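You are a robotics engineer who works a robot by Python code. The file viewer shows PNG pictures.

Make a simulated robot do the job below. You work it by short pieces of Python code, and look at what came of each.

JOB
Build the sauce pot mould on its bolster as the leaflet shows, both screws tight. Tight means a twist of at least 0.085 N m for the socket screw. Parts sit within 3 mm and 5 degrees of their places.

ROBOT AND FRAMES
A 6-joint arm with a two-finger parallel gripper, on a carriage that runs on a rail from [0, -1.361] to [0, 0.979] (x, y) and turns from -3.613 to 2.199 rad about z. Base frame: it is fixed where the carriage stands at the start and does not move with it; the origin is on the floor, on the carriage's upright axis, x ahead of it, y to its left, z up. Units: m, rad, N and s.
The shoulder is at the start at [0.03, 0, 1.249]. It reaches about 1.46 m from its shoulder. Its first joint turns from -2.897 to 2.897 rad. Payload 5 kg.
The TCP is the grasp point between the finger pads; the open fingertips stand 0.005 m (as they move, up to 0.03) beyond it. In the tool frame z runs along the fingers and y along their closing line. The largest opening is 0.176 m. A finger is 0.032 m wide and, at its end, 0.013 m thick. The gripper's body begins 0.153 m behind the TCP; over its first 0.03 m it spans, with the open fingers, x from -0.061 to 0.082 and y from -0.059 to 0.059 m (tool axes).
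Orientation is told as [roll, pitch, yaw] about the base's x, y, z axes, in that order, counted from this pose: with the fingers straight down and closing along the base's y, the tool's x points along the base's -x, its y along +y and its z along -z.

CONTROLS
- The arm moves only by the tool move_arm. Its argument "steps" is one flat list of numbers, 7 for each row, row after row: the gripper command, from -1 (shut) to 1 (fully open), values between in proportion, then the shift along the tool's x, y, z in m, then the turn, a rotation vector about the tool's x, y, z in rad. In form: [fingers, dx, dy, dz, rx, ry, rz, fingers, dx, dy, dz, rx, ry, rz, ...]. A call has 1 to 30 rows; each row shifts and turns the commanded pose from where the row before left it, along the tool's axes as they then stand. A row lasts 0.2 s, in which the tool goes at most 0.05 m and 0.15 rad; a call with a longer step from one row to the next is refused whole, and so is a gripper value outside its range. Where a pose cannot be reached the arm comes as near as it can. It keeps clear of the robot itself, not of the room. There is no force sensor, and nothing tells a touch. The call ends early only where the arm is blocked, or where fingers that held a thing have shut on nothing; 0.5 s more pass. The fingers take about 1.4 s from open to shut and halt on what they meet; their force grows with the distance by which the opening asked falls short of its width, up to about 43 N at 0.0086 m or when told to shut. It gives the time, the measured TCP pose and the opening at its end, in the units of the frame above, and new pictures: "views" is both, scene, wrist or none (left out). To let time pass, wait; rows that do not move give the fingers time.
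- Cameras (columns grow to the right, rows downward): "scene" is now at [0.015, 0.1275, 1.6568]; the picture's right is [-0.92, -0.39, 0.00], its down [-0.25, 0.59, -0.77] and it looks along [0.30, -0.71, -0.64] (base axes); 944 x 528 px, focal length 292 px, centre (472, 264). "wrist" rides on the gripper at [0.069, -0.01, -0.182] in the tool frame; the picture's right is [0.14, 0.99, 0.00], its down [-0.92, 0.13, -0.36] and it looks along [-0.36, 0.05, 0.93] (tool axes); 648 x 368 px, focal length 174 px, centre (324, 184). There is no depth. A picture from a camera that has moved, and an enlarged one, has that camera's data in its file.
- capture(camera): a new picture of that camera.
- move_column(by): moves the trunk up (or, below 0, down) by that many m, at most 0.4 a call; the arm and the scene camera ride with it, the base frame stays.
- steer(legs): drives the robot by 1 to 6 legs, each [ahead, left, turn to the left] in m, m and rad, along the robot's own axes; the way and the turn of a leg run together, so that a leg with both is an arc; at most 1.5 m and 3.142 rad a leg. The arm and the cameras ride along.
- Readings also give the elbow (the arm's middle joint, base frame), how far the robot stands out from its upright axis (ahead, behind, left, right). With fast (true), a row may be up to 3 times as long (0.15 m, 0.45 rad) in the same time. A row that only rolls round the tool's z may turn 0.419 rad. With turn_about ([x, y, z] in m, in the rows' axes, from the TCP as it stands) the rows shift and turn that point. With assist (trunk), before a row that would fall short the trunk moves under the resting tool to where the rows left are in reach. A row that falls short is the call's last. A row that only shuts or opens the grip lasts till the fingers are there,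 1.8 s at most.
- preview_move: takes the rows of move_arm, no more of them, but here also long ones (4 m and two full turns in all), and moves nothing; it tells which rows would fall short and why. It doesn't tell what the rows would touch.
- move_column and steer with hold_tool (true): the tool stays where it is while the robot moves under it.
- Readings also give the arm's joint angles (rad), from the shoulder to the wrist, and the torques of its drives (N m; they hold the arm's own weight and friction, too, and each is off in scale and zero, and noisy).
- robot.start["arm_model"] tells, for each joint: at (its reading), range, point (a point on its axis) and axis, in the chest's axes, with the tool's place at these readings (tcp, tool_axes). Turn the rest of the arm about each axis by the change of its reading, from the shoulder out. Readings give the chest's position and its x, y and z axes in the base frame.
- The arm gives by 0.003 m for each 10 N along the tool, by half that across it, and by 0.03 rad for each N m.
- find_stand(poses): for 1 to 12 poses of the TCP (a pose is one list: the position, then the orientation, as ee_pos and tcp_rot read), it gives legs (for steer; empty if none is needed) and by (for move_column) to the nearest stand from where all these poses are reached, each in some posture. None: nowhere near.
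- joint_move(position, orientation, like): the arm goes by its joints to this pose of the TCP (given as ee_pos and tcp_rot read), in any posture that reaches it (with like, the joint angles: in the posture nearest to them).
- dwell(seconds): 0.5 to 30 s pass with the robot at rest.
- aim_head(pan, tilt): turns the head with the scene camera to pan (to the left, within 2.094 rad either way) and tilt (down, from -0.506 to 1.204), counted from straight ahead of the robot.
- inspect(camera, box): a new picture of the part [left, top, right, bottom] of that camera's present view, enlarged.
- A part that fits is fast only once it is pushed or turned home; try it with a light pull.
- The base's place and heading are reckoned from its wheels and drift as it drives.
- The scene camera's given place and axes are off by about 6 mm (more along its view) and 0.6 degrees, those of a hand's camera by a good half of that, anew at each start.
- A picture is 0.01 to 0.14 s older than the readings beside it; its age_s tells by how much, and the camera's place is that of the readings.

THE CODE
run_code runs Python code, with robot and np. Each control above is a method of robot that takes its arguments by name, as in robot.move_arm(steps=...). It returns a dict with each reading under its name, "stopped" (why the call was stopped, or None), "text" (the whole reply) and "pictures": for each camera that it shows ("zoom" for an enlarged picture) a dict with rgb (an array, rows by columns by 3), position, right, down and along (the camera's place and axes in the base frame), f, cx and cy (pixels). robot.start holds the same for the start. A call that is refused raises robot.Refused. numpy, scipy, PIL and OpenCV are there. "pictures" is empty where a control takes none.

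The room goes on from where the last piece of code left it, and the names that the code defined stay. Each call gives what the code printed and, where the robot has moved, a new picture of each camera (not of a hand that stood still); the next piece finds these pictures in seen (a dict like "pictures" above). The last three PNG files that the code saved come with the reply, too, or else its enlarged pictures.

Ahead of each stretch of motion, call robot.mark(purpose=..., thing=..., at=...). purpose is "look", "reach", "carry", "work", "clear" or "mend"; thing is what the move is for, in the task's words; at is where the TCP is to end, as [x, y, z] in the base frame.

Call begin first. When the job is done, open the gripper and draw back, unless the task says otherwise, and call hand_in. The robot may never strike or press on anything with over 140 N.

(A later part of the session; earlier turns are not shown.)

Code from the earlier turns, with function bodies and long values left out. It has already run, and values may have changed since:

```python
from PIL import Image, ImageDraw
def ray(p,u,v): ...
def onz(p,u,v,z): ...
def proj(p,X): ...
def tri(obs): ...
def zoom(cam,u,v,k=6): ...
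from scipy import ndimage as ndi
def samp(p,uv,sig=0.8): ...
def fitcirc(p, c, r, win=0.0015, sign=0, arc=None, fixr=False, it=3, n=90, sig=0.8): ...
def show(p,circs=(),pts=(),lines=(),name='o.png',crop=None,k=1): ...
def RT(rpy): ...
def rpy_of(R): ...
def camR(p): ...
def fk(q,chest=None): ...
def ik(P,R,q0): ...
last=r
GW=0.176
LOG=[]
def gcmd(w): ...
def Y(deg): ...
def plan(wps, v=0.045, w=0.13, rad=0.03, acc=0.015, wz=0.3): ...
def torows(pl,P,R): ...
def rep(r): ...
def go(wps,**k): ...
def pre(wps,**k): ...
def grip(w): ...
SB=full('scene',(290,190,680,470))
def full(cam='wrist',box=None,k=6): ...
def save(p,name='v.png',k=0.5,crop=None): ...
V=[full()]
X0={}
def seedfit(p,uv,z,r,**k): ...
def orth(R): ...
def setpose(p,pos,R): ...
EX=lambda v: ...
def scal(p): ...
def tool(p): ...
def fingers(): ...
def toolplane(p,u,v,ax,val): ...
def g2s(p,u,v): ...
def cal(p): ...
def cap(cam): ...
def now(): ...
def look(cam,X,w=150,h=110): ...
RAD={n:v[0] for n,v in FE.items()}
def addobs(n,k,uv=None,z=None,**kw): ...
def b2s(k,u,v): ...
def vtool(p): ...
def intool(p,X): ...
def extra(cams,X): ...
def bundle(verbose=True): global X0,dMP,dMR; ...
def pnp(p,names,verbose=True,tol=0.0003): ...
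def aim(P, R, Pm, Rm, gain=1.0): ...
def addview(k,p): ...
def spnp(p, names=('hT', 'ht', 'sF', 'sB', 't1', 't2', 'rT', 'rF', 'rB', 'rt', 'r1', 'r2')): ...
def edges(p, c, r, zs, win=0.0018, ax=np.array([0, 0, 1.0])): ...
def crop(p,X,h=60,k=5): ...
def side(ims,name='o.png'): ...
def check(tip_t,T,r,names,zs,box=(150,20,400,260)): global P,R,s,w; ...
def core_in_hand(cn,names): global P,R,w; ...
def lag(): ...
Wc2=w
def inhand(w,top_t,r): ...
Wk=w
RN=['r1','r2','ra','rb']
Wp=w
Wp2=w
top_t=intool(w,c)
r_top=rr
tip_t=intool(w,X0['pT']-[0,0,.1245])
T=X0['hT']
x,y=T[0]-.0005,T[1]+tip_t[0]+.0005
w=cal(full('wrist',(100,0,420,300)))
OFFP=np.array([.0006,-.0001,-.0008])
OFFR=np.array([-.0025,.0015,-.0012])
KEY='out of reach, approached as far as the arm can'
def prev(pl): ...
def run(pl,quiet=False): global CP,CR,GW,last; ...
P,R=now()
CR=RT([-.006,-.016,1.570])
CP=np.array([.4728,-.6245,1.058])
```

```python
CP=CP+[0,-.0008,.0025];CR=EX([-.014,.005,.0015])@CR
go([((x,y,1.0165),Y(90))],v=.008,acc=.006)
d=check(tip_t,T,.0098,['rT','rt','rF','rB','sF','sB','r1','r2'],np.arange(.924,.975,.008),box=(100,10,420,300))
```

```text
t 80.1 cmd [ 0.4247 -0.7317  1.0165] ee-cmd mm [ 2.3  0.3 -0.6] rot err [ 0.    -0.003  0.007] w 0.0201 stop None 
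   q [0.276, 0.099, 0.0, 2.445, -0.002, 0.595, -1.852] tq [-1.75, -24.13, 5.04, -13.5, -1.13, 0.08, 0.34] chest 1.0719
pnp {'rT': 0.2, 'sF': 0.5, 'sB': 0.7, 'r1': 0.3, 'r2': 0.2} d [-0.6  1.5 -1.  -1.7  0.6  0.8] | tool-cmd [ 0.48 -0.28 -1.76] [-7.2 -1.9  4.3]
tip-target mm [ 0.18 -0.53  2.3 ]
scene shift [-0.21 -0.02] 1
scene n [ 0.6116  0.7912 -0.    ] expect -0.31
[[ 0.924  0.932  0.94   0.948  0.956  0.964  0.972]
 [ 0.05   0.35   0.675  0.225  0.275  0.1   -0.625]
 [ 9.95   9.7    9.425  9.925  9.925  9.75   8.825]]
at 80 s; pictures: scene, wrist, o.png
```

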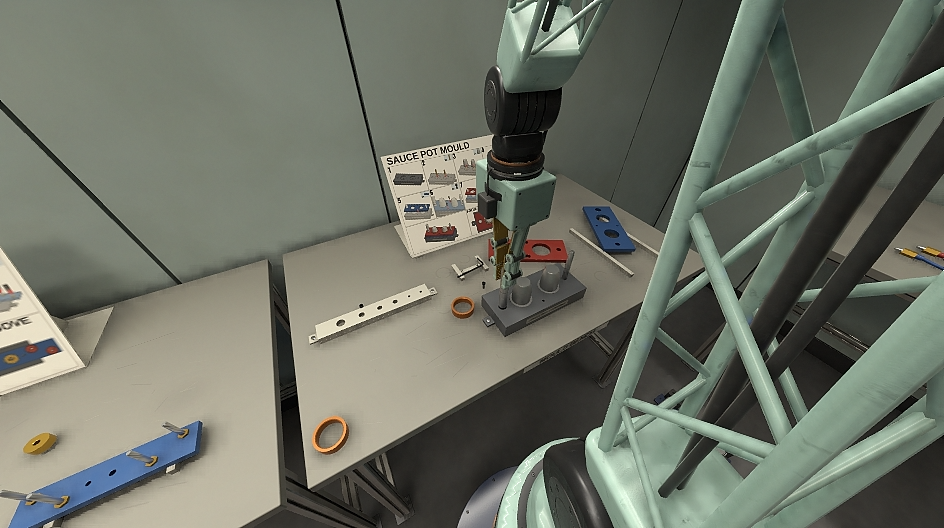

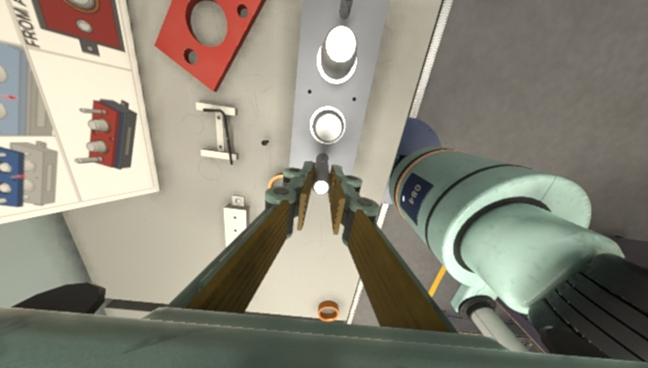

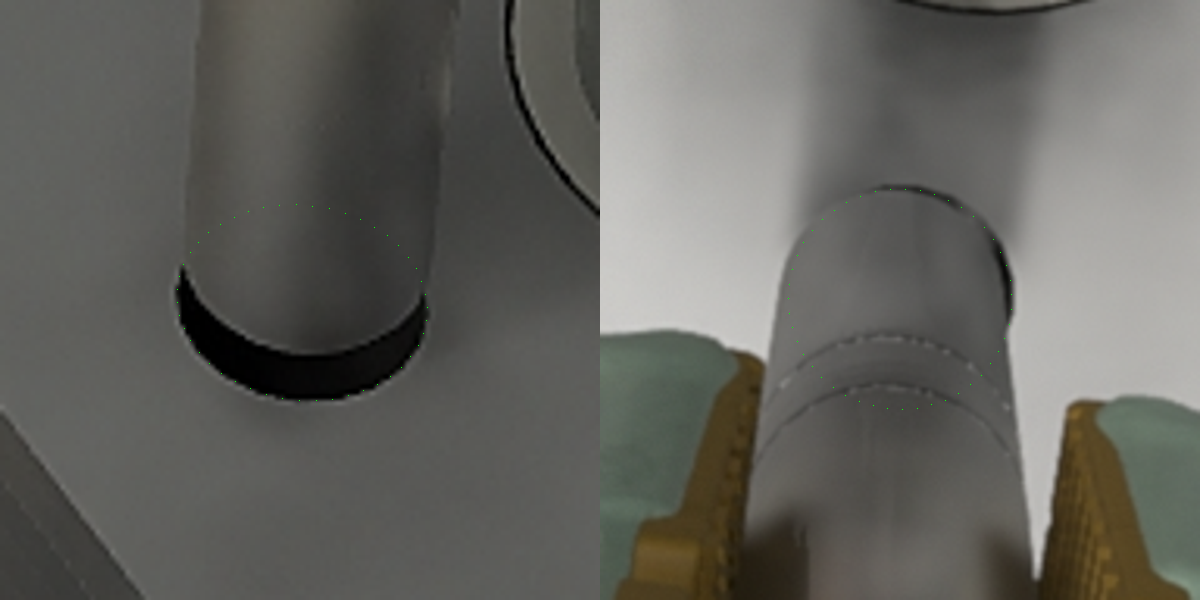

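```python
robot.mark(purpose='work',thing='thick guide pillar',at=[T[0],T[1],0.982])
a=CP+[-.0005,.0002,-.002]
run([(a,CR,0)]+[(np.r_[a[:2],z],CR,0) for z in (1.012,1.008,1.003)]);print(lag())
if lag()<.0015:
    go([((CP[0],CP[1],.9805),)],v=.01,acc=.006);print(lag())
d=check(tip_t,T,.0098,['rT','rt','rF','rB','sF','sB','r1','r2'],np.arange(.916,.94,.008),box=(100,10,420,300))
tt=inhand(w,top_t,r_top)
# blue plate outline
def platefit(p,ctr,ax,L,W,win=.002):
    ay=np.array([-ax[1],ax[0],0]);out=[]
    for e1,e2,h1,h2 in [(ax,ay,L/2,W/2),(-ax,ay,L/2,W/2),(ay,ax,W/2,L/2),(-ay,ax,W/2,L/2)]:
        s_=h1+np.linspace(-win,win,81);es=[]
        for t in np.linspace(-.8,.8,5)*h2:
            I=samp(p,proj(p,ctr+t*e2+s_[:,None]*e1));es.append(s_[np.linalg.norm(np.gradient(ndi.gaussian_filter1d(I,2,axis=0),axis=0),axis=1).argmax()])
        out.append(np.array(es)*1e3)
    return np.array(out)
bc=(X0['bT']+X0['bt']+X0['b1']+X0['b2'])/4;bax=X0['bT']-X0['bt'];print(np.linalg.norm(bax));bax[2]=0;bax/=np.linalg.norm(bax);print(bc,np.degrees(np.arctan2(bax[1],bax[0])))
print(platefit(V[0],bc,bax,.241,.098))
print([fitcirc(V[0],bc+sg*bax*.0441,.0237)[1:3] for sg in (1,-1)])
rc=(X0['rT']+X0['rt']+X0['rF']+X0['rB'])/4;rax=X0['rT']-X0['rt'];print(np.linalg.norm(rax));rax[2]=0;rax/=np.linalg.norm(rax);print(rc,np.degrees(np.arctan2(rax[1],rax[0])))
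print(platefit(V[3],rc,rax,.241,.098))
print([fitcirc(V[3],rc+sg*rax*.0441,.0295)[1:3] for sg in (1,-1)])
```

```text
t 81.2 cmd [ 0.4242 -0.7315  1.003 ] ee-cmd mm [-0.6 -0.5 -0.7] rot err [ 0.    -0.003  0.007] w 0.0201 stop None 
   q [0.278, 0.12, 0.0, 2.463, -0.002, 0.557, -1.854] tq [1.11, -24.71, 4.72, -13.41, -0.52, -0.42, -0.05] chest 1.0719
-0.0007194436991049269
t 82.4 cmd [ 0.4242 -0.7315  0.9805] ee-cmd mm [ 1.  -0.8  3.8] rot err [ 0.002 -0.001  0.007] w 0.0201 stop None 
   q [0.278, 0.154, 0.0, 2.482, 0.0, 0.506, -1.855] tq [0.43, -22.61, 4.75, -9.7, -0.54, -0.23, -0.16] chest 1.072
0.003400580272356457
pnp {'rT': 0.3, 'sF': 0.3, 'sB': 0.3, 'r1': 0.1, 'r2': 0.1} d [-0.1  0.6 -0.7 -0.2  0.2 -0.6] | tool-cmd [ 0.66 -0.2   2.32] [-3.2  0.5  4.1]
tip-target mm [ -0.4    0.17 -29.62]
scene shift [0.01 0.12] 1
scene n [ 0.6114  0.7913 -0.    ] expect -0.11
[[ 0.916  0.924  0.932]
 [ 0.075  0.05   0.825]
 [10.175 10.     9.275]]
r 0.007113499516309255 top in tool [ 0.0002  0.0001 -0.0193] world [ 0.4247 -0.7319  1.0021]
0.19677190914356113
[ 0.5518 -1.2332  0.8943] -29.416474880862804
[[120.55 120.55 120.5  120.5  120.45]
 [120.4  120.4  120.45 120.45 120.5 ]
 [ 48.1   48.1   48.05  48.05  48.  ]
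 [ 48.    48.1   48.05  48.05  48.1 ]]
[(np.float64(0.02350548328514656), np.float64(6.460063297112316e-05)), (np.float64(0.023511283660006245), np.float64(4.7732087663874406e-05))]
0.19628821302776864
[ 0.5973 -0.9384  0.8802] 59.02520264424929
[[120.1  120.1  120.05 120.1  120.  ]
 [120.2  120.25 120.2  120.2  120.15]
 [ 48.1   48.1   48.1   48.15  48.1 ]
 [ 48.15  48.15  48.15  48.15  48.1 ]]
[(np.float64(0.029490683527726137), np.float64(3.5328396360464684e-05)), (np.float64(0.02951707231155854), np.float64(3.154871294857274e-05))]
at 82 s; pictures: scene, wrist, o.png
```

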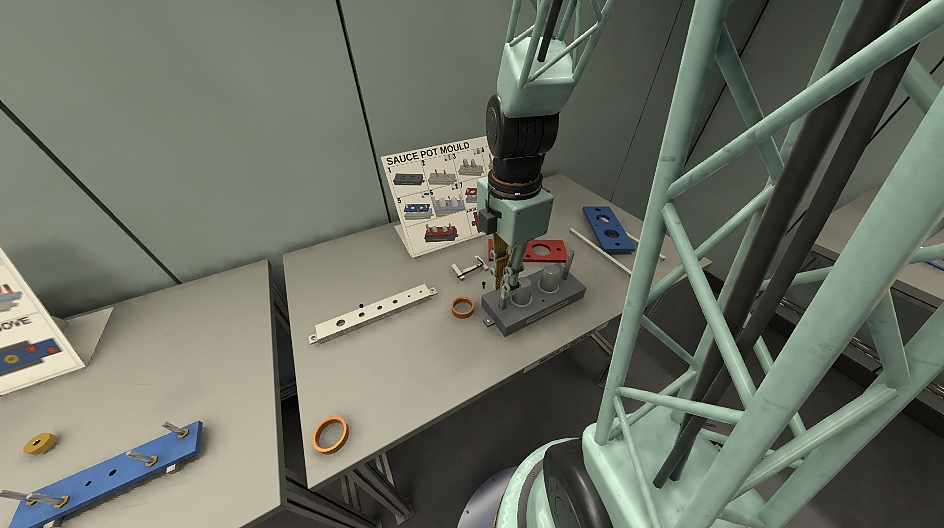

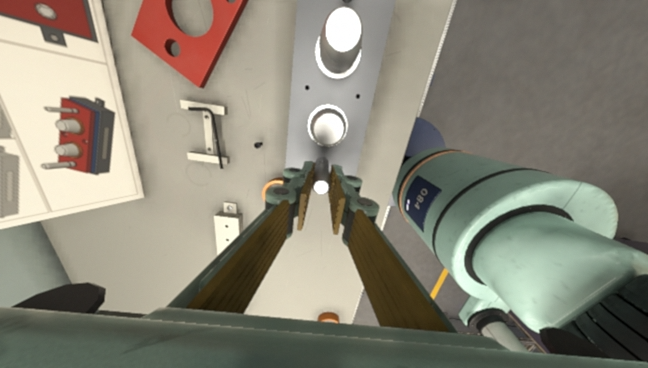

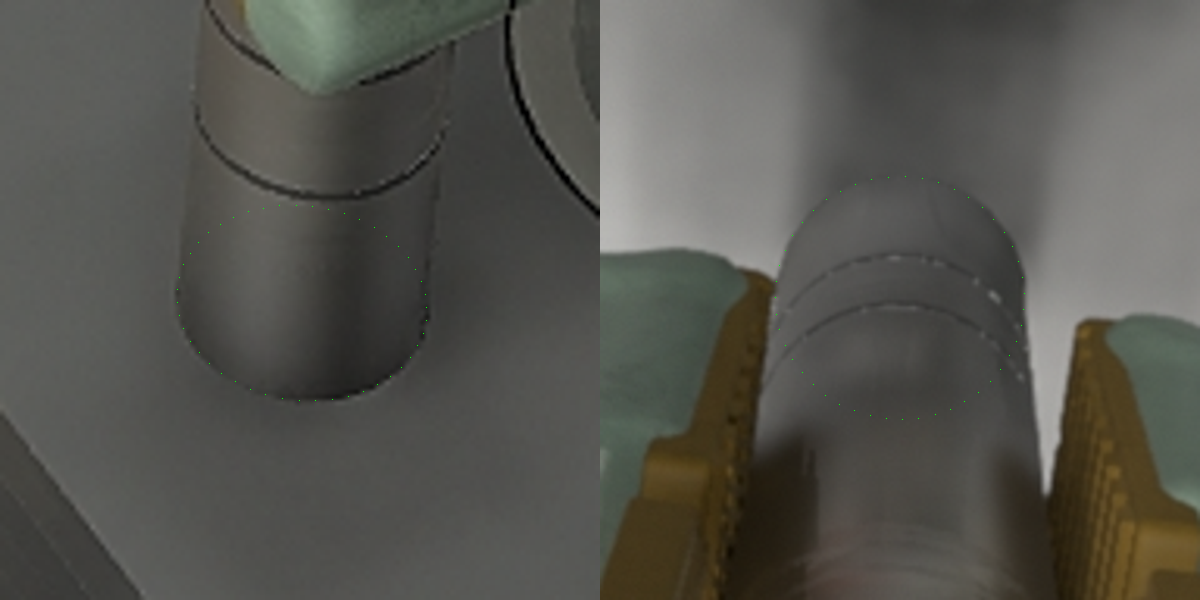

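```python
CR=EX([0,0,.0055])@CR
robot.mark(purpose='clear',thing='thick guide pillar',at=[CP[0],CP[1],1.03])
grip(.036)
robot.mark(purpose='reach',thing='blue plate',at=[bc[0],bc[1],0.903])
yb=-29.42
go([((CP[0],CP[1],1.03),Y(90),.042),((.48,-.86,1.05),Y(65),.06),((bc[0],bc[1],.965),Y(yb),.116),((bc[0],bc[1],.928),None,.116)],rad=.018)
w=cal(full('wrist',(120,10,520,320)));P,R=pnp(w,['bT','bt','b1','b2']);print(intool(w,bc));save(w,k=.5)
s=spnp(look('scene',CP,157,110));save(s,'g.png',1.3)
```

```text
t 83.2 cmd [ 0.4242 -0.7315  0.9805] ee-cmd mm [ 1.8 -0.7  1.1] rot err [ 0.002 -0.001  0.002] w 0.0358 stop None 
   q [0.278, 0.159, 0.0, 2.485, 0.0, 0.499, -1.855] tq [-0.12, -25.89, 4.57, -10.24, -0.73, 0.07, 0.01] chest 1.0719
t 87.9 cmd [ 0.5518 -1.2332  0.928 ] ee-cmd mm [-2.6 -2.4 -0.2] rot err [ 0.002  0.002 -0.002] w 0.1161 stop None 
   q [0.867, 0.667, 0.0, 1.667, 0.0, 0.812, -0.354] tq [-0.7, -59.9, 6.57, -16.6, -0.6, 0.12, -0.22] chest 1.0719
pnp {'bT': 0.3, 'bt': 0.2, 'b1': 0.2, 'b2': 0.2} d [ 0.5 -0.4  1.  -0.1 -0.2 -1.3] | tool-cmd [-1.11 -2.36 -0.15] [ 4.8  4.3 -3.7]
[0.     0.0025 0.0336]
scene shift [ 0.45 -0.2 ] 1
at 88 s; pictures: scene, wrist, v.png, g.png
```

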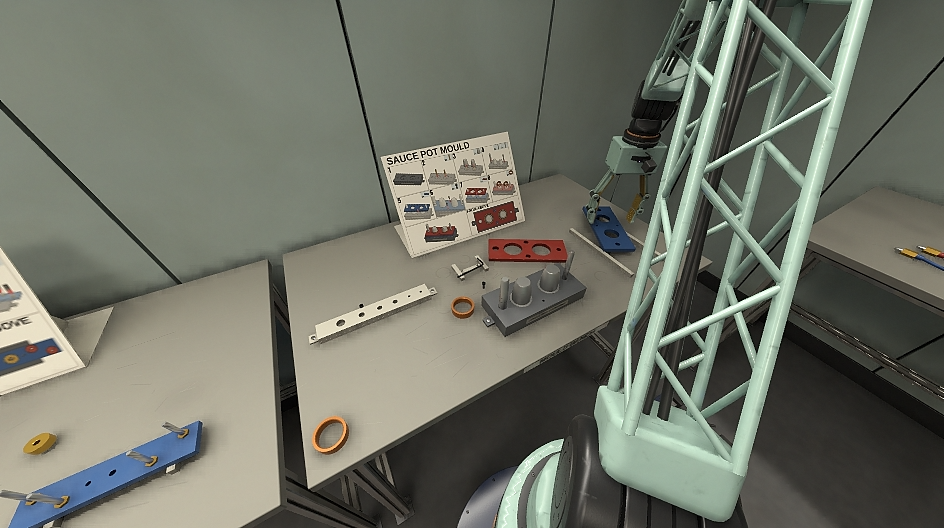

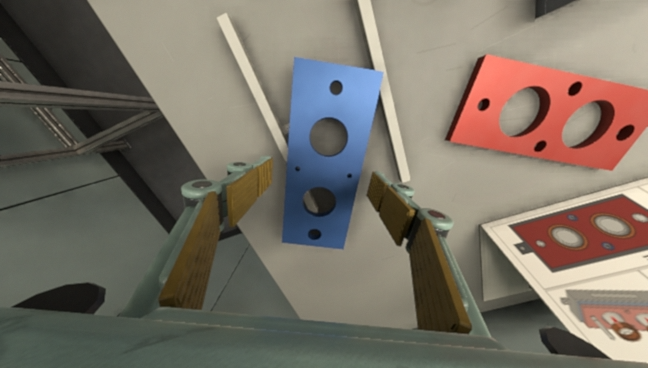

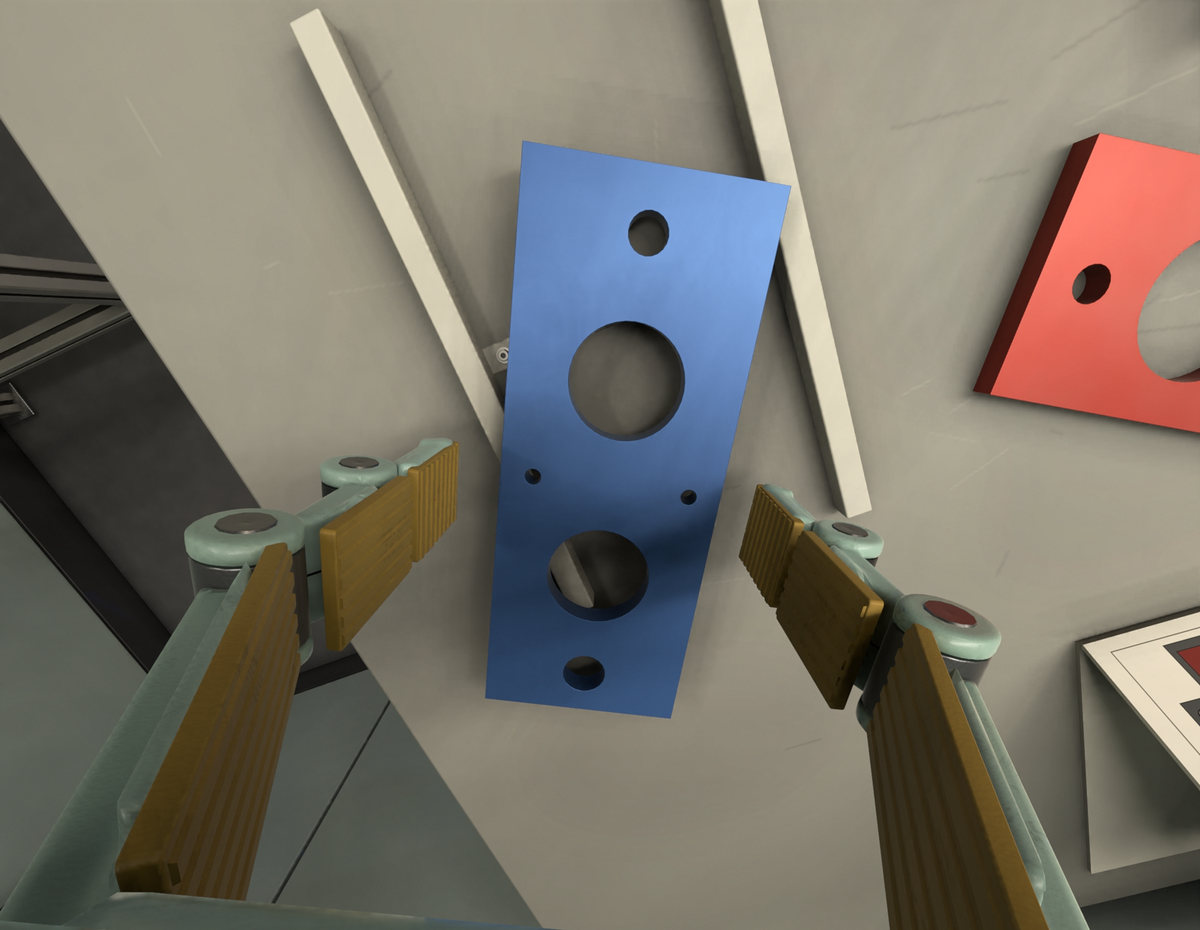

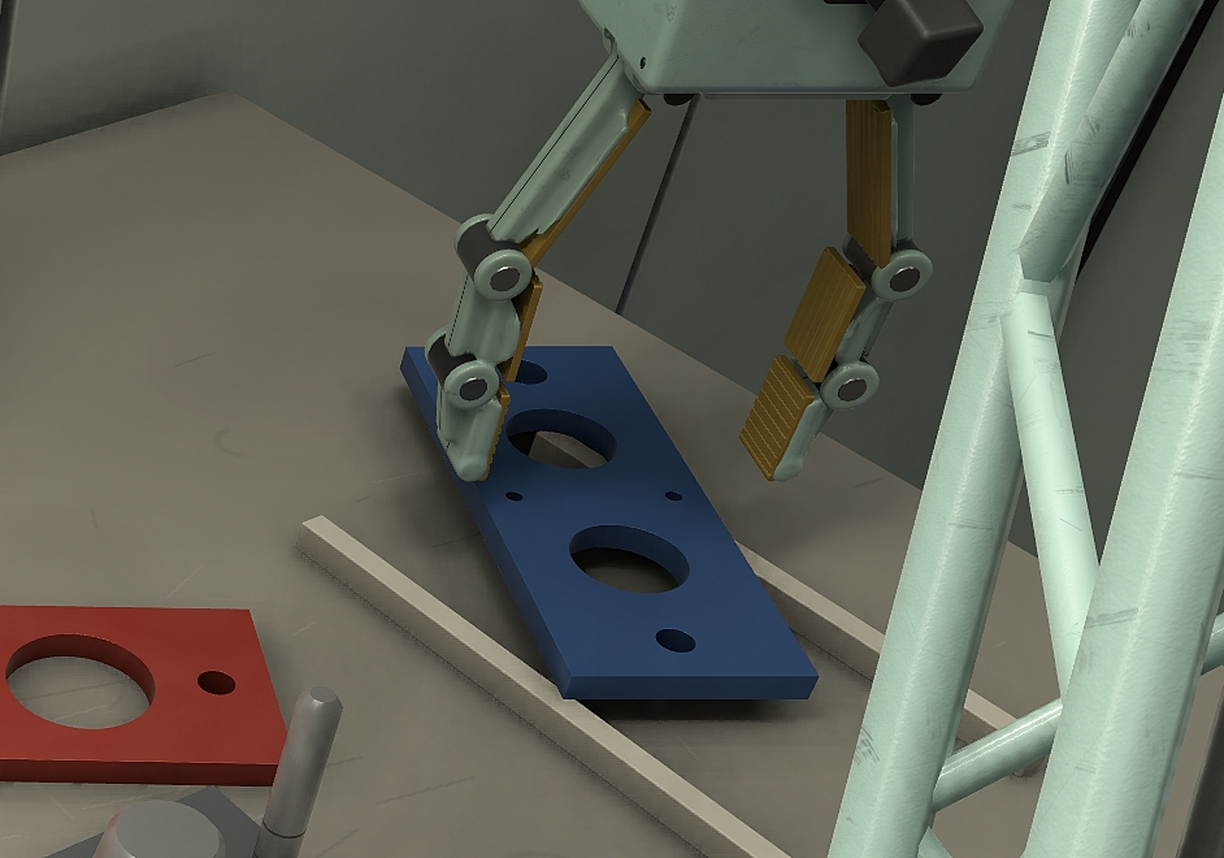

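```python
Wb=w;Sb=s
P,R=pnp(w,['bT','bt','b1','b2','rt'])
for n,a,b in [('kL1',(359,462),(852,389)),('kR1',(850,529),(473,389)),('kL2',(246,523),(904,279)),('kR2',(950,614),(504,279)),('tL',(458,442),(770,480)),('tR',(757,485),(488,480))]:
    X,res=tri([(w,a[0]*2,a[1]*2),(s,b[0]/1.3,b[1]/1.3)]);print(n,intool(w,X),res)
def zof(p,u,v,xy):
    o,d=ray(p,u,v);t=((np.array(xy[:2])-o[:2])@d[:2])/(d[:2]@d[:2]);return (o+t*d)
c=onz(s,818/1.3,677/1.3,bc[2]);print(c,zof(s,808/1.3,699/1.3,c))
c=onz(SB,*b2s('red',763.5,294),rc[2]);print(c,zof(SB,*b2s('red',761,310),c))
c=onz(SB,*b2s('key',541.5,298),.9079);print(c,zof(SB,*b2s('key',541.5,356),c))
print(intool(w,bc),intool(w,X0['bT']),intool(w,X0['bt']))
```

```text
pnp {'bT': 0.5, 'bt': 0.5, 'b1': 0.4, 'b2': 0.3, 'rt': 0.3} d [ 0.5 -0.7  1.3  1.5 -0.1 -0.8] | tool-cmd [-1.13 -2.39  0.02] [ 6.4  4.4 -3.2]
kL1 [ 0.0169 -0.076  -0.0308] [0.0003 0.0003]
kR1 [ 0.0171  0.0765 -0.0303] [0.0001 0.0001]
kL2 [ 0.0166 -0.0773 -0.0805] [0.0003 0.0003]
kR2 [ 0.017   0.078  -0.0803] [0.0001 0.0001]
tL [ 0.0156 -0.0592  0.0143] [0.0002 0.0002]
tR [0.0156 0.0581 0.0145] [0.0005 0.0005]
[ 0.4234 -1.2148  0.8943] [ 0.4232 -1.2149  0.8832]
[ 0.4946 -1.0161  0.8802] [ 0.4938 -1.0167  0.8697]
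[ 0.4798 -0.7053  0.9079] [ 0.4795 -0.7058  0.8696]
[-0.      0.0025  0.0337] [-0.0985  0.0028  0.0331] [0.0983 0.0022 0.0344]
at 88 s; pictures: none, as the robot has not moved
```

```python
a=CP+(bc-P);a[2]=.9022
go([(a+[0,0,.012],Y(yb+.15),.112),(a,None,.108)],v=.015,acc=.008)
grip(0)
w=cal(full('wrist',(120,10,640,320)));P,R=pnp(w,['bT','bt','b1','b2']);print(intool(w,bc),intool(w,X0['bT']),intool(w,X0['bt']))
s=look('scene',CP,157,88);save(s,'g.png',1.3)
```

```text
t 88.9 cmd [ 0.5529 -1.2309  0.9022] ee-cmd mm [-1.6 -0.7 -0.4] rot err [ 0.003  0.004 -0.004] w 0.1089 stop None 
   q [0.864, 0.691, 0.0, 1.686, -0.002, 0.77, -0.351] tq [0.15, -62.23, 5.5, -15.06, -0.8, 0.07, -0.06] chest 1.0719
t 90.0 cmd [ 0.5529 -1.2309  0.9022] ee-cmd mm [-1.6 -1.5  0.3] rot err [ 0.001  0.003 -0.004] w 0.096 stop None 
   q [0.864, 0.689, 0.0, 1.686, -0.002, 0.77, -0.349] tq [-0.02, -60.33, 4.93, -14.91, -0.77, -0.16, -0.28] chest 1.0719
pnp {'bT': 0.2, 'bt': 0.0, 'b1': 0.1, 'b2': 0.2} d [-0.5 -1.1  1.2 -0.3 -0.2 -0.5] | tool-cmd [-1.8  -1.99  0.7 ] [ 2.4  4.5 -5.1]
[-0.0008 -0.      0.0086] [-0.0992  0.0002  0.0081] [ 0.0975 -0.0003  0.0091]
at 90 s; pictures: scene, wrist, g.png
```

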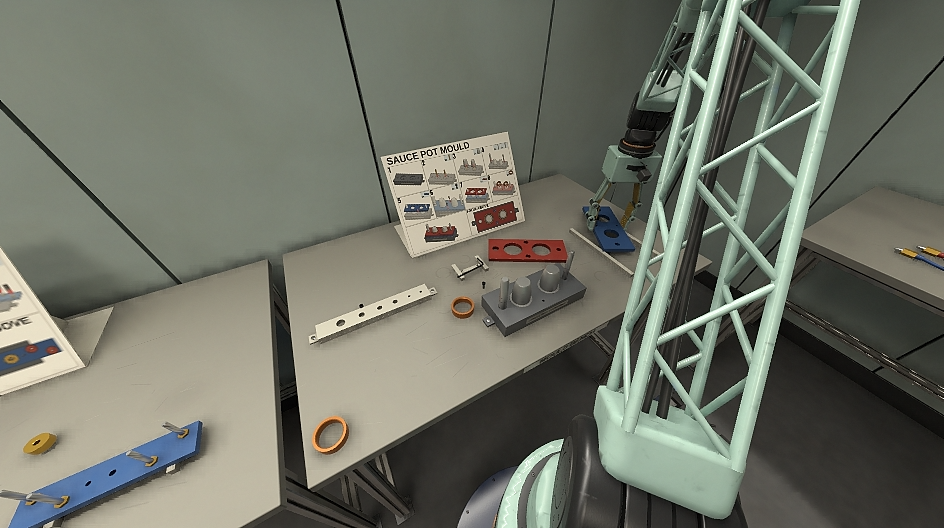

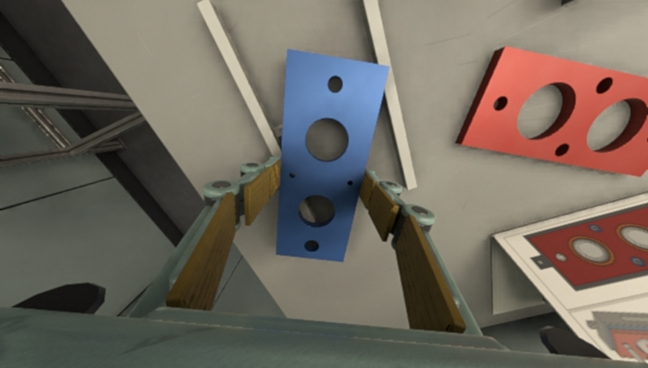

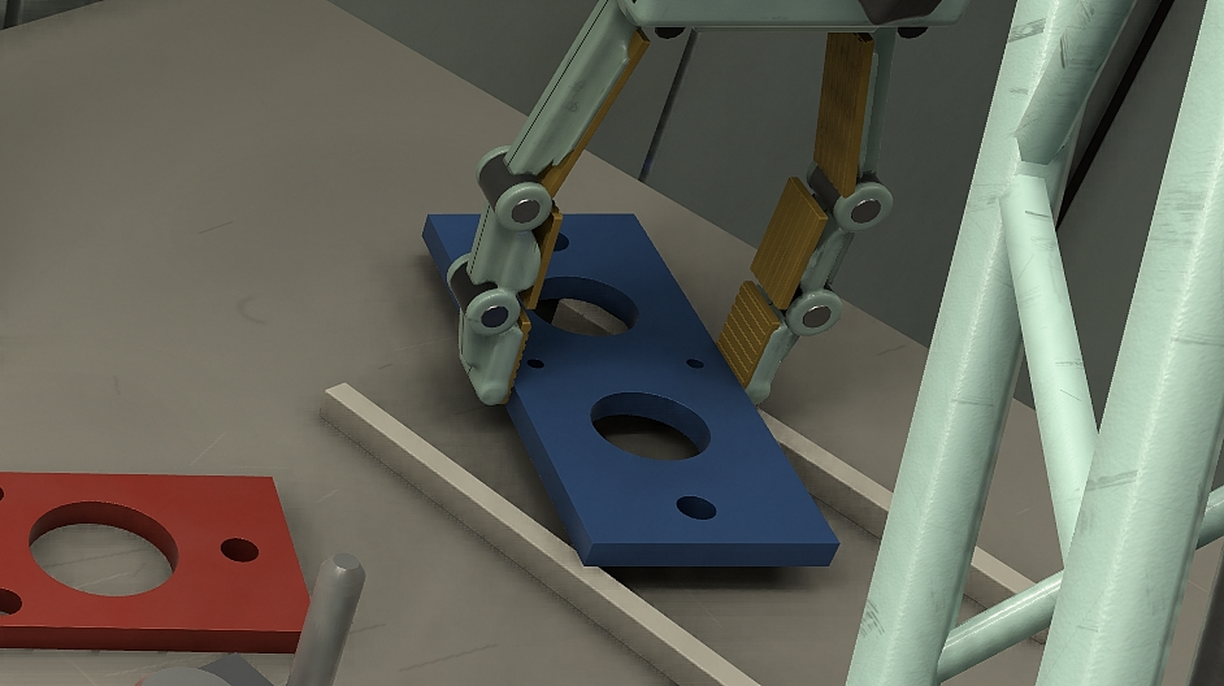

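```python
Wb2=w
BC=(X0['hT']+X0['ht']+X0['sF']+X0['sB'])/4
pT_t,pt_t=intool(w,X0['bT']),intool(w,X0['bt']);p1_t,p2_t=intool(w,X0['b1']),intool(w,X0['b2'])
robot.mark(purpose='carry',thing='blue plate',at=[BC[0],BC[1],0.928])
x,y=BC[0]-.0007,BC[1]-.0005
pl=plan([((CP[0],CP[1],.96),),((.52,-1.13,1.055),Y(15)),((x,y,1.055),Y(90.1)),((x,y,1.033),)],rad=.03,v=.04,acc=.01)
run(pl[:2]);print(lag())
w=cal(full('wrist',(250,40,420,280)));P,R=vtool(w)
for t_,n in [(pT_t,'bT'),(pt_t,'bt')]: c,rr,e,_=fitcirc(w,P+R@t_,RAD[n]);print(intool(w,c)-t_,rr-RAD[n])
if last['width']>.09 and np.linalg.norm(intool(w,c)-t_)<.001:
    run(pl[2:])
    w=cal(full('wrist',(100,10,460,320)));P,R=pnp(w,['rT','rt','rF','rB']);save(w,k=.5)
    s=spnp(look('scene',CP-[0,0,.05],157,130));save(s,'g.png',1.3)
```

```text
t 90.9 cmd [ 0.5529 -1.2309  0.932 ] ee-cmd mm [-2.5 -1.2 -1. ] rot err [ 0.001  0.003 -0.004] w 0.096 stop None 
   q [0.864, 0.66, 0.0, 1.672, -0.002, 0.813, -0.351] tq [-0.53, -65.52, 5.8, -19.3, -0.73, 0.07, -0.1] chest 1.0719
-0.0009140285176915119
[0.0001 0.     0.    ] 0.0001193400864020859
[-0.  0. -0.] 0.00020567008891775665
t 95.4 cmd [ 0.4244 -0.8309  1.033 ] ee-cmd mm [ 0.5 -0.5 -0.9] rot err [-0.002  0.004  0.   ] w 0.096 stop None 
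   q [0.49, 0.124, 0.0, 2.36, -0.007, 0.66, -2.061] tq [0.27, -28.39, 4.92, -15.71, -0.6, 0.11, -0.1] chest 1.0719
pnp {'rT': 0.2, 'rt': 0.2, 'rF': 0.4, 'rB': 0.3} d [-0.4  0.8 -1.3 -0.2  0.9  0.8] | tool-cmd [-0.96 -0.31 -2.26] [-5.1  3.1 -1.1]
scene shift [ 0.28 -0.46] 2
at 95 s; pictures: scene, wrist, v.png, g.png
```

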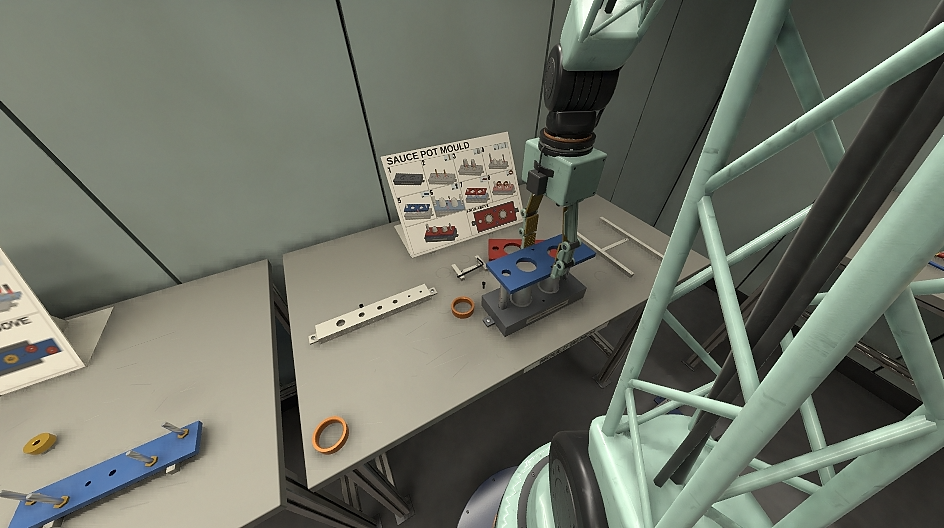

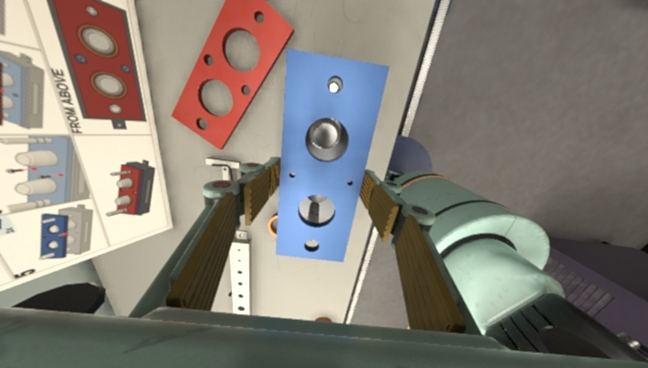

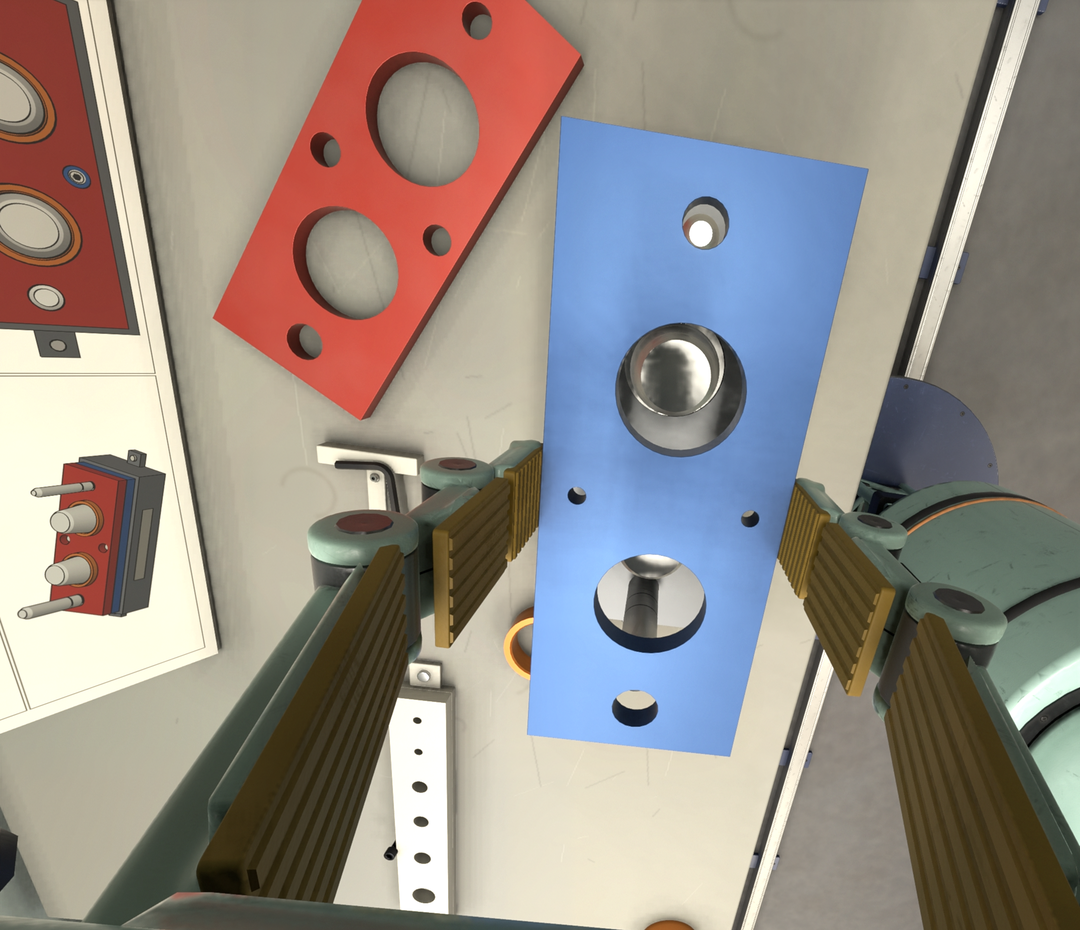

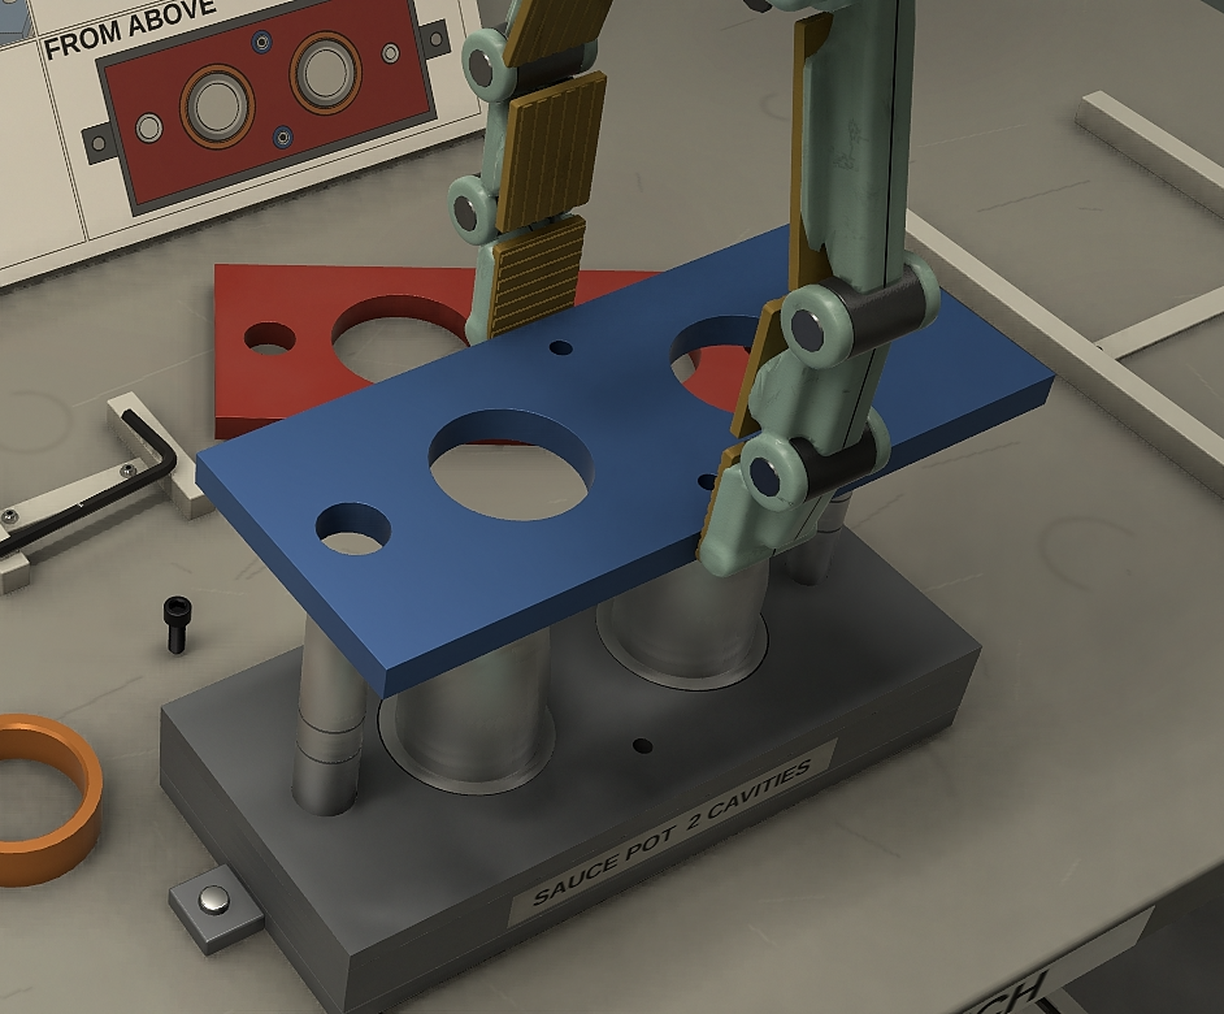

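```python
def platecheck(names,rT,rt):
    global P,R
    P,R=pnp(w,names);out=[]
    for t_,r_,h in [(pT_t,rT,'hT'),(pt_t,rt,'ht')]:
        c,rr,e,_=fitcirc(w,P+R@t_,r_,win=.0008);print(h,'slip',np.round((intool(w,c)-t_)*1e3,2),'hole-pillar',np.round((P+R@t_-X0[h])*1e3,2));out.append(P+R@t_-X0[h])
    return np.array(out)
o=platecheck(['rT','rt','rF','rB']+RN,RAD['bT'],RAD['bt'])
c,rr,e,_=fitcirc(w,[X0['ht'][0],X0['ht'][1],1.0022],RAD['pt']);print('thin top',(c-X0['ht'])*1e3,rr)
c,rr,e,_=fitcirc(s,P+R@pT_t,RAD['bT']);X,res=tri([(s,*proj(s,c)),(w,*proj(w,P+R@pT_t))]);print((X-X0['hT'])*1e3,res)
```

```text
pnp {'rT': 0.5, 'rt': 0.4, 'rF': 0.3, 'rB': 0.3, 'r1': 0.0, 'r2': 0.0, 'ra': 0.1, 'rb': 0.1} d [-0.3  0.7 -1.1  0.5  1.2  0.4] | tool-cmd [-0.9  -0.32 -2.  ] [-4.4  3.5 -1.5]
hT slip [ 0.01 -0.01  0.  ] hole-pillar [ -1.94   0.3  114.52]
ht slip [-0.04 -0.03 -0.  ] hole-pillar [ -1.3   -0.28 114.33]
thin top [-0.8382 -0.0021 94.2073] 0.004185178124356339
[ -1.5557  -0.1772 115.4683] [0.0004 0.0004]
at 95 s; pictures: none, as the robot has not moved
```

```python
a=CP+[.0012,0,-.005]
go([(a,Y(89.95)),((a[0],a[1],1.010),)],v=.008,acc=.006);print(lag())
for z in (.982,.954,.929):
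    if lag()>.0015: break
    go([((a[0],a[1],z),)],v=.012,acc=.008);print(lag())
w=cal(full('wrist',(60,0,460,320)));o=platecheck(['rT','rt','rF','rB']+RN,RAD['bT'],RAD['bt']);save(w,k=.5)
s=spnp(look('scene',CP,157,130));save(s,'g.png',1.3)
```

```text
t 96.6 cmd [ 0.4256 -0.8309  1.01  ] ee-cmd mm [-0.5  0.  -0.2] rot err [-0.002  0.004  0.001] w 0.096 stop None 
   q [0.489, 0.157, 0.0, 2.382, -0.007, 0.602, -2.058] tq [0.09, -28.3, 5.24, -14.93, -0.59, 0.05, -0.27] chest 1.0719
7.430973367861249e-05
t 97.8 cmd [ 0.4256 -0.8309  0.982 ] ee-cmd mm [-0.  -1.  -1.7] rot err [-0.002  0.004  0.001] w 0.096 stop None 
   q [0.489, 0.202, 0.0, 2.414, -0.007, 0.527, -2.058] tq [-0.47, -31.29, 5.23, -13.56, -0.86, -0.06, -0.18] chest 1.0719
-0.001705416738477017
t 99.0 cmd [ 0.4256 -0.8309  0.954 ] ee-cmd mm [ 0.6 -0.9 -0.4] rot err [-0.002  0.004  0.001] w 0.096 stop None 
   q [0.49, 0.248, 0.0, 2.44, -0.007, 0.456, -2.058] tq [1.03, -32.57, 4.57, -12.72, -0.76, -0.04, -0.24] chest 1.0719
-0.0009036833890165852
t 100.1 cmd [ 0.4256 -0.8309  0.929 ] ee-cmd mm [-1.3 -0.2  0.2] rot err [-0.004  0.003  0.001] w 0.096 stop None 
   q [0.489, 0.291, 0.0, 2.463, -0.009, 0.389, -2.054] tq [-0.44, -34.29, 5.36, -10.35, -0.61, -0.32, 0.06] chest 1.0719
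-0.0007233673708750832
pnp {'rT': 0.2, 'rF': 0.4, 'rB': 0.4, 'r1': 0.2} d [ 0.5 -0.2  0.6 -1.  -0.2 -1.3] | tool-cmd [-0.18 -0.84 -1.11] [-6.1  2.9  0.4]
hT slip [0.21 0.33 0.  ] hole-pillar [ 0.06 -0.23 11.24]
ht slip [0.12 0.07 0.  ] hole-pillar [ 0.56 -0.81 11.39]
scene shift [0.01 0.02] 1
at 100 s; pictures: scene, wrist, v.png, g.png
```

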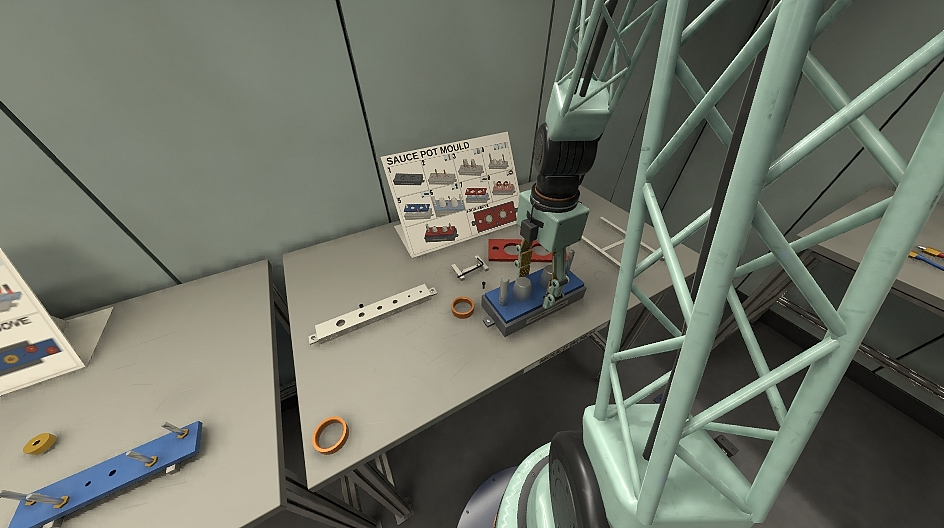

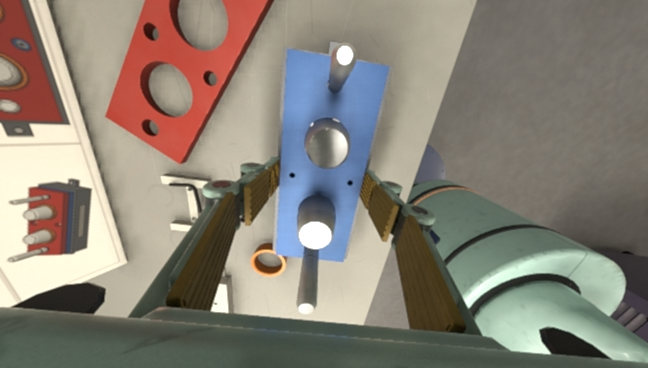

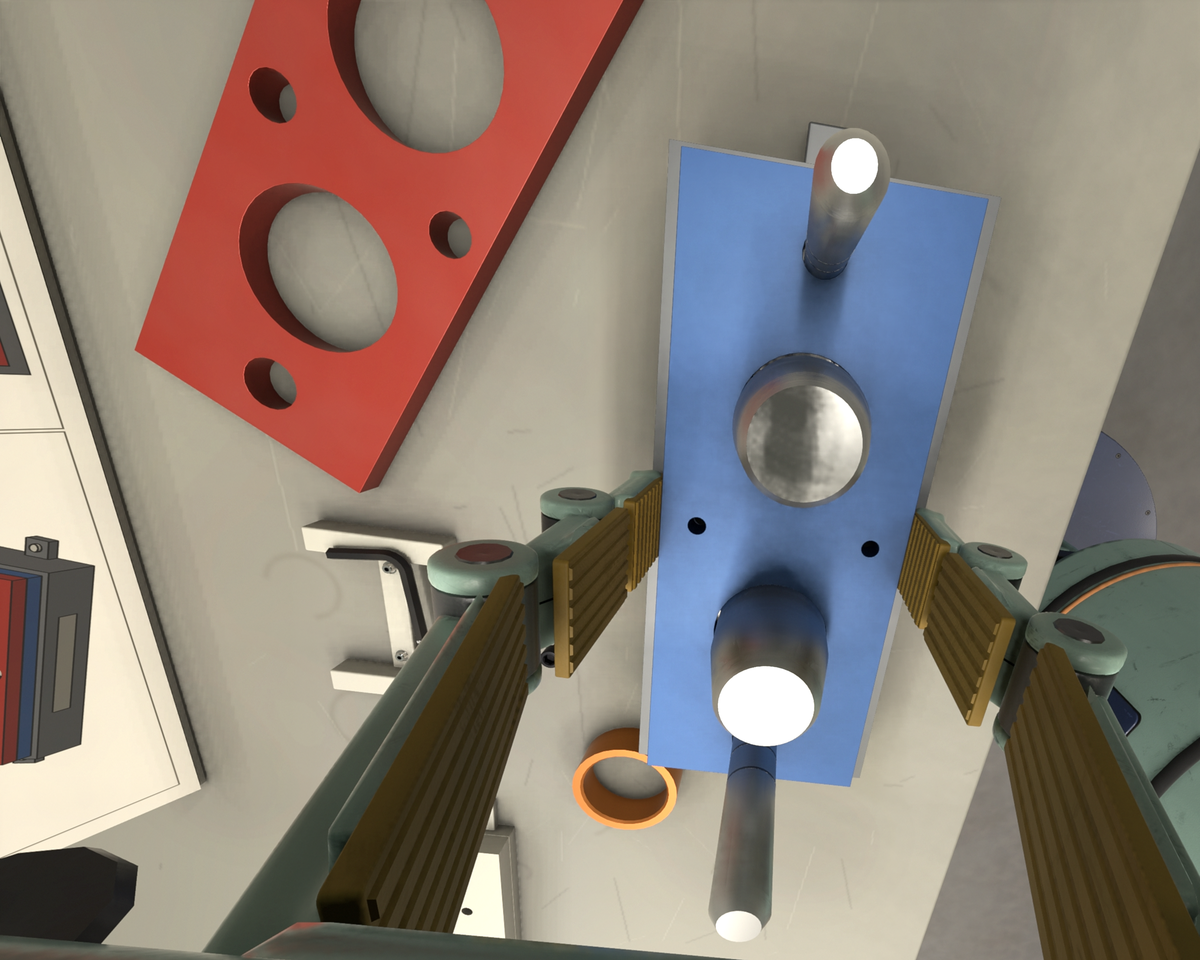

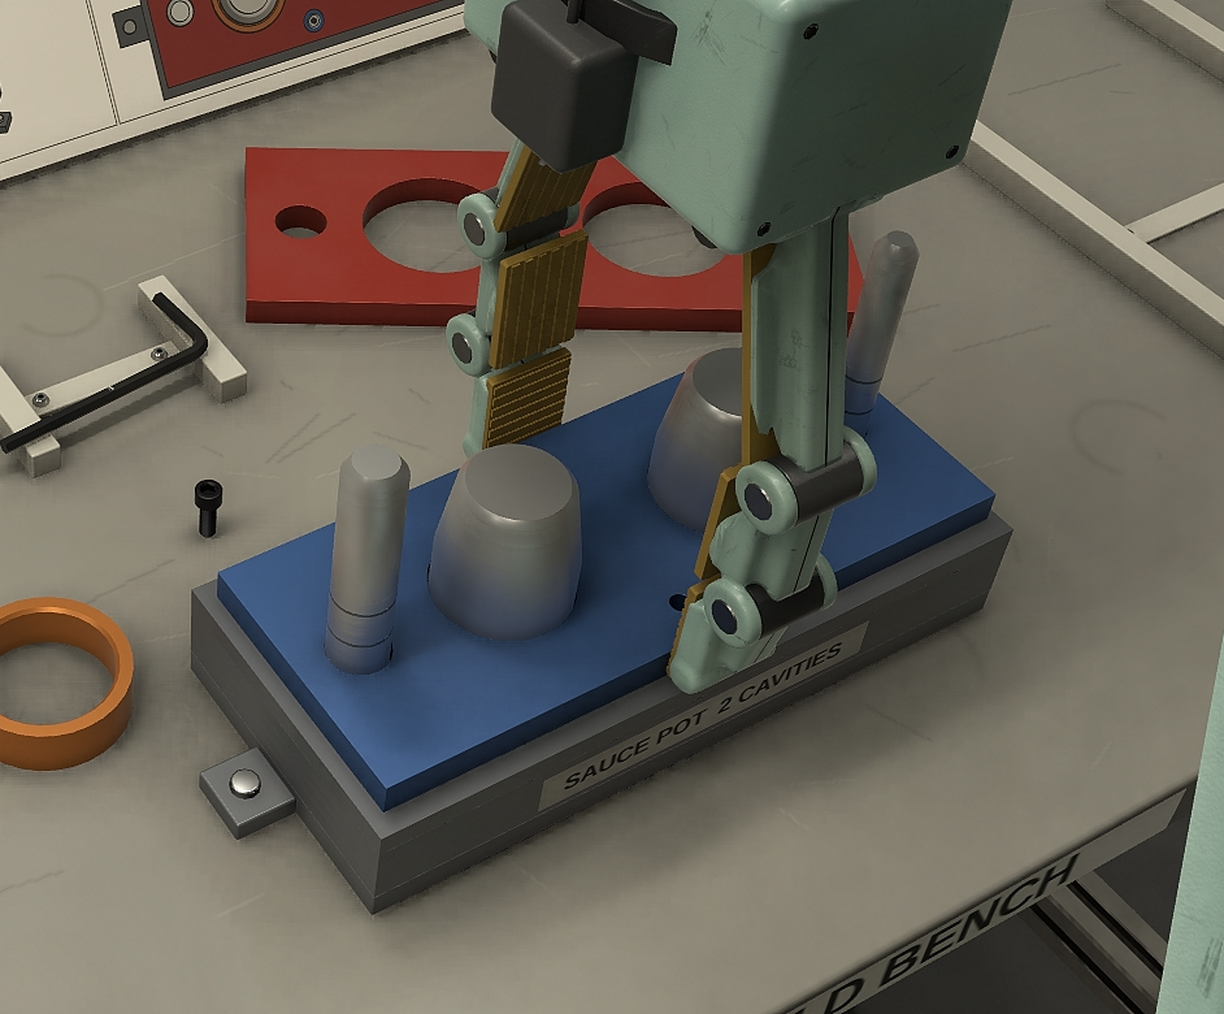

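```python
ZB=.9196
for n in ['sF','sB']:
    c,rr,e,_=fitcirc(w,[X0[n][0],X0[n][1],ZB],.0034,win=.0012);print(n,(c-X0[n])*1e3,rr,e)
print(platefit(s,np.array([BC[0],BC[1],ZB]),np.array([0,1.,0]),.2404,.0962))
print(platefit(w,np.array([BC[0],BC[1],ZB]),np.array([0,1.,0]),.2404,.0962,win=.0012))
print(platefit(w,np.array([BC[0],BC[1],.9079]),np.array([0,1.,0]),.251,.109,win=.0015))
print(platefit(SB,np.array([BC[0],BC[1],.9079]),np.array([0,1.,0]),.251,.109,win=.0015))
S1p=tri([(SB,*b2s('key',554,219)),(V[1],935*2,404.5*2),(Wk,383/.6,571/.6)]);print(S1p)
S2p=tri([(Wc2,321*2,488*2),(Wp,316.5*2,437*2),(Wp2,329*2,336*2)]);print(S2p)
S1p=S1p[0];S2p=S2p[0]
def bright(im,g=.55): return Image.fromarray((255*(np.asarray(im)/255.)**g).astype(np.uint8))
side([bright(show(p,[(X,.005)],name=None,**crop(p,X-[0,0,.008],45,4))) for p,X in [(SB,S1p),(V[1],S1p),(Wk,S1p),(Wc2,S2p),(Wp2,S2p)]])
bright(show(Wk,name=None,**crop(Wk,[.6,-.745,.885],220,2.5))).save('v.png')
```

```text
sF [ 0.2723 -0.7981 11.6784] 0.003463728631873214 2.1290285052805993e-05
sB [ 0.3704 -0.5282 11.5983] 0.0034942769224805626 1.905035821339932e-05
[[119.65 119.65 119.6  119.55 119.55]
 [118.85 118.35 121.25 121.25 121.15]
 [ 47.35  48.6   48.65  47.55  47.6 ]
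 [ 49.8   48.8   47.2   46.4   48.5 ]]
[[119.84 119.75 121.01 119.45 119.45]
 [120.92 120.92 119.   121.01 121.01]
 [ 47.62  47.74  47.65  47.95  48.04]
 [ 48.64  48.55  48.31  48.43  48.34]]
[[126.3625 125.1625 125.725  125.2375 124.975 ]
 [124.15   125.3125 124.     125.275  124.2625]
 [ 54.7625  54.8     53.2625  54.875   55.025 ]
 [ 54.9875  54.875   54.5375  54.9125  54.8375]]
[[125.125  125.2    125.1625 125.275  125.2   ]
 [125.4625 125.4625 125.2375 125.2375 125.125 ]
 [ 55.0625  55.025   55.025   55.0625  55.1   ]
 [ 55.2875  55.2125  55.1375  55.175   55.175 ]]
(array([ 0.5297, -0.7416,  0.8914]), array([0.0004, 0.0002, 0.0004]))
(array([ 0.6119, -0.4312,  0.8928]), array([0.0001, 0.0002, 0.0001]))
at 100 s; pictures: o.png, v.png
```

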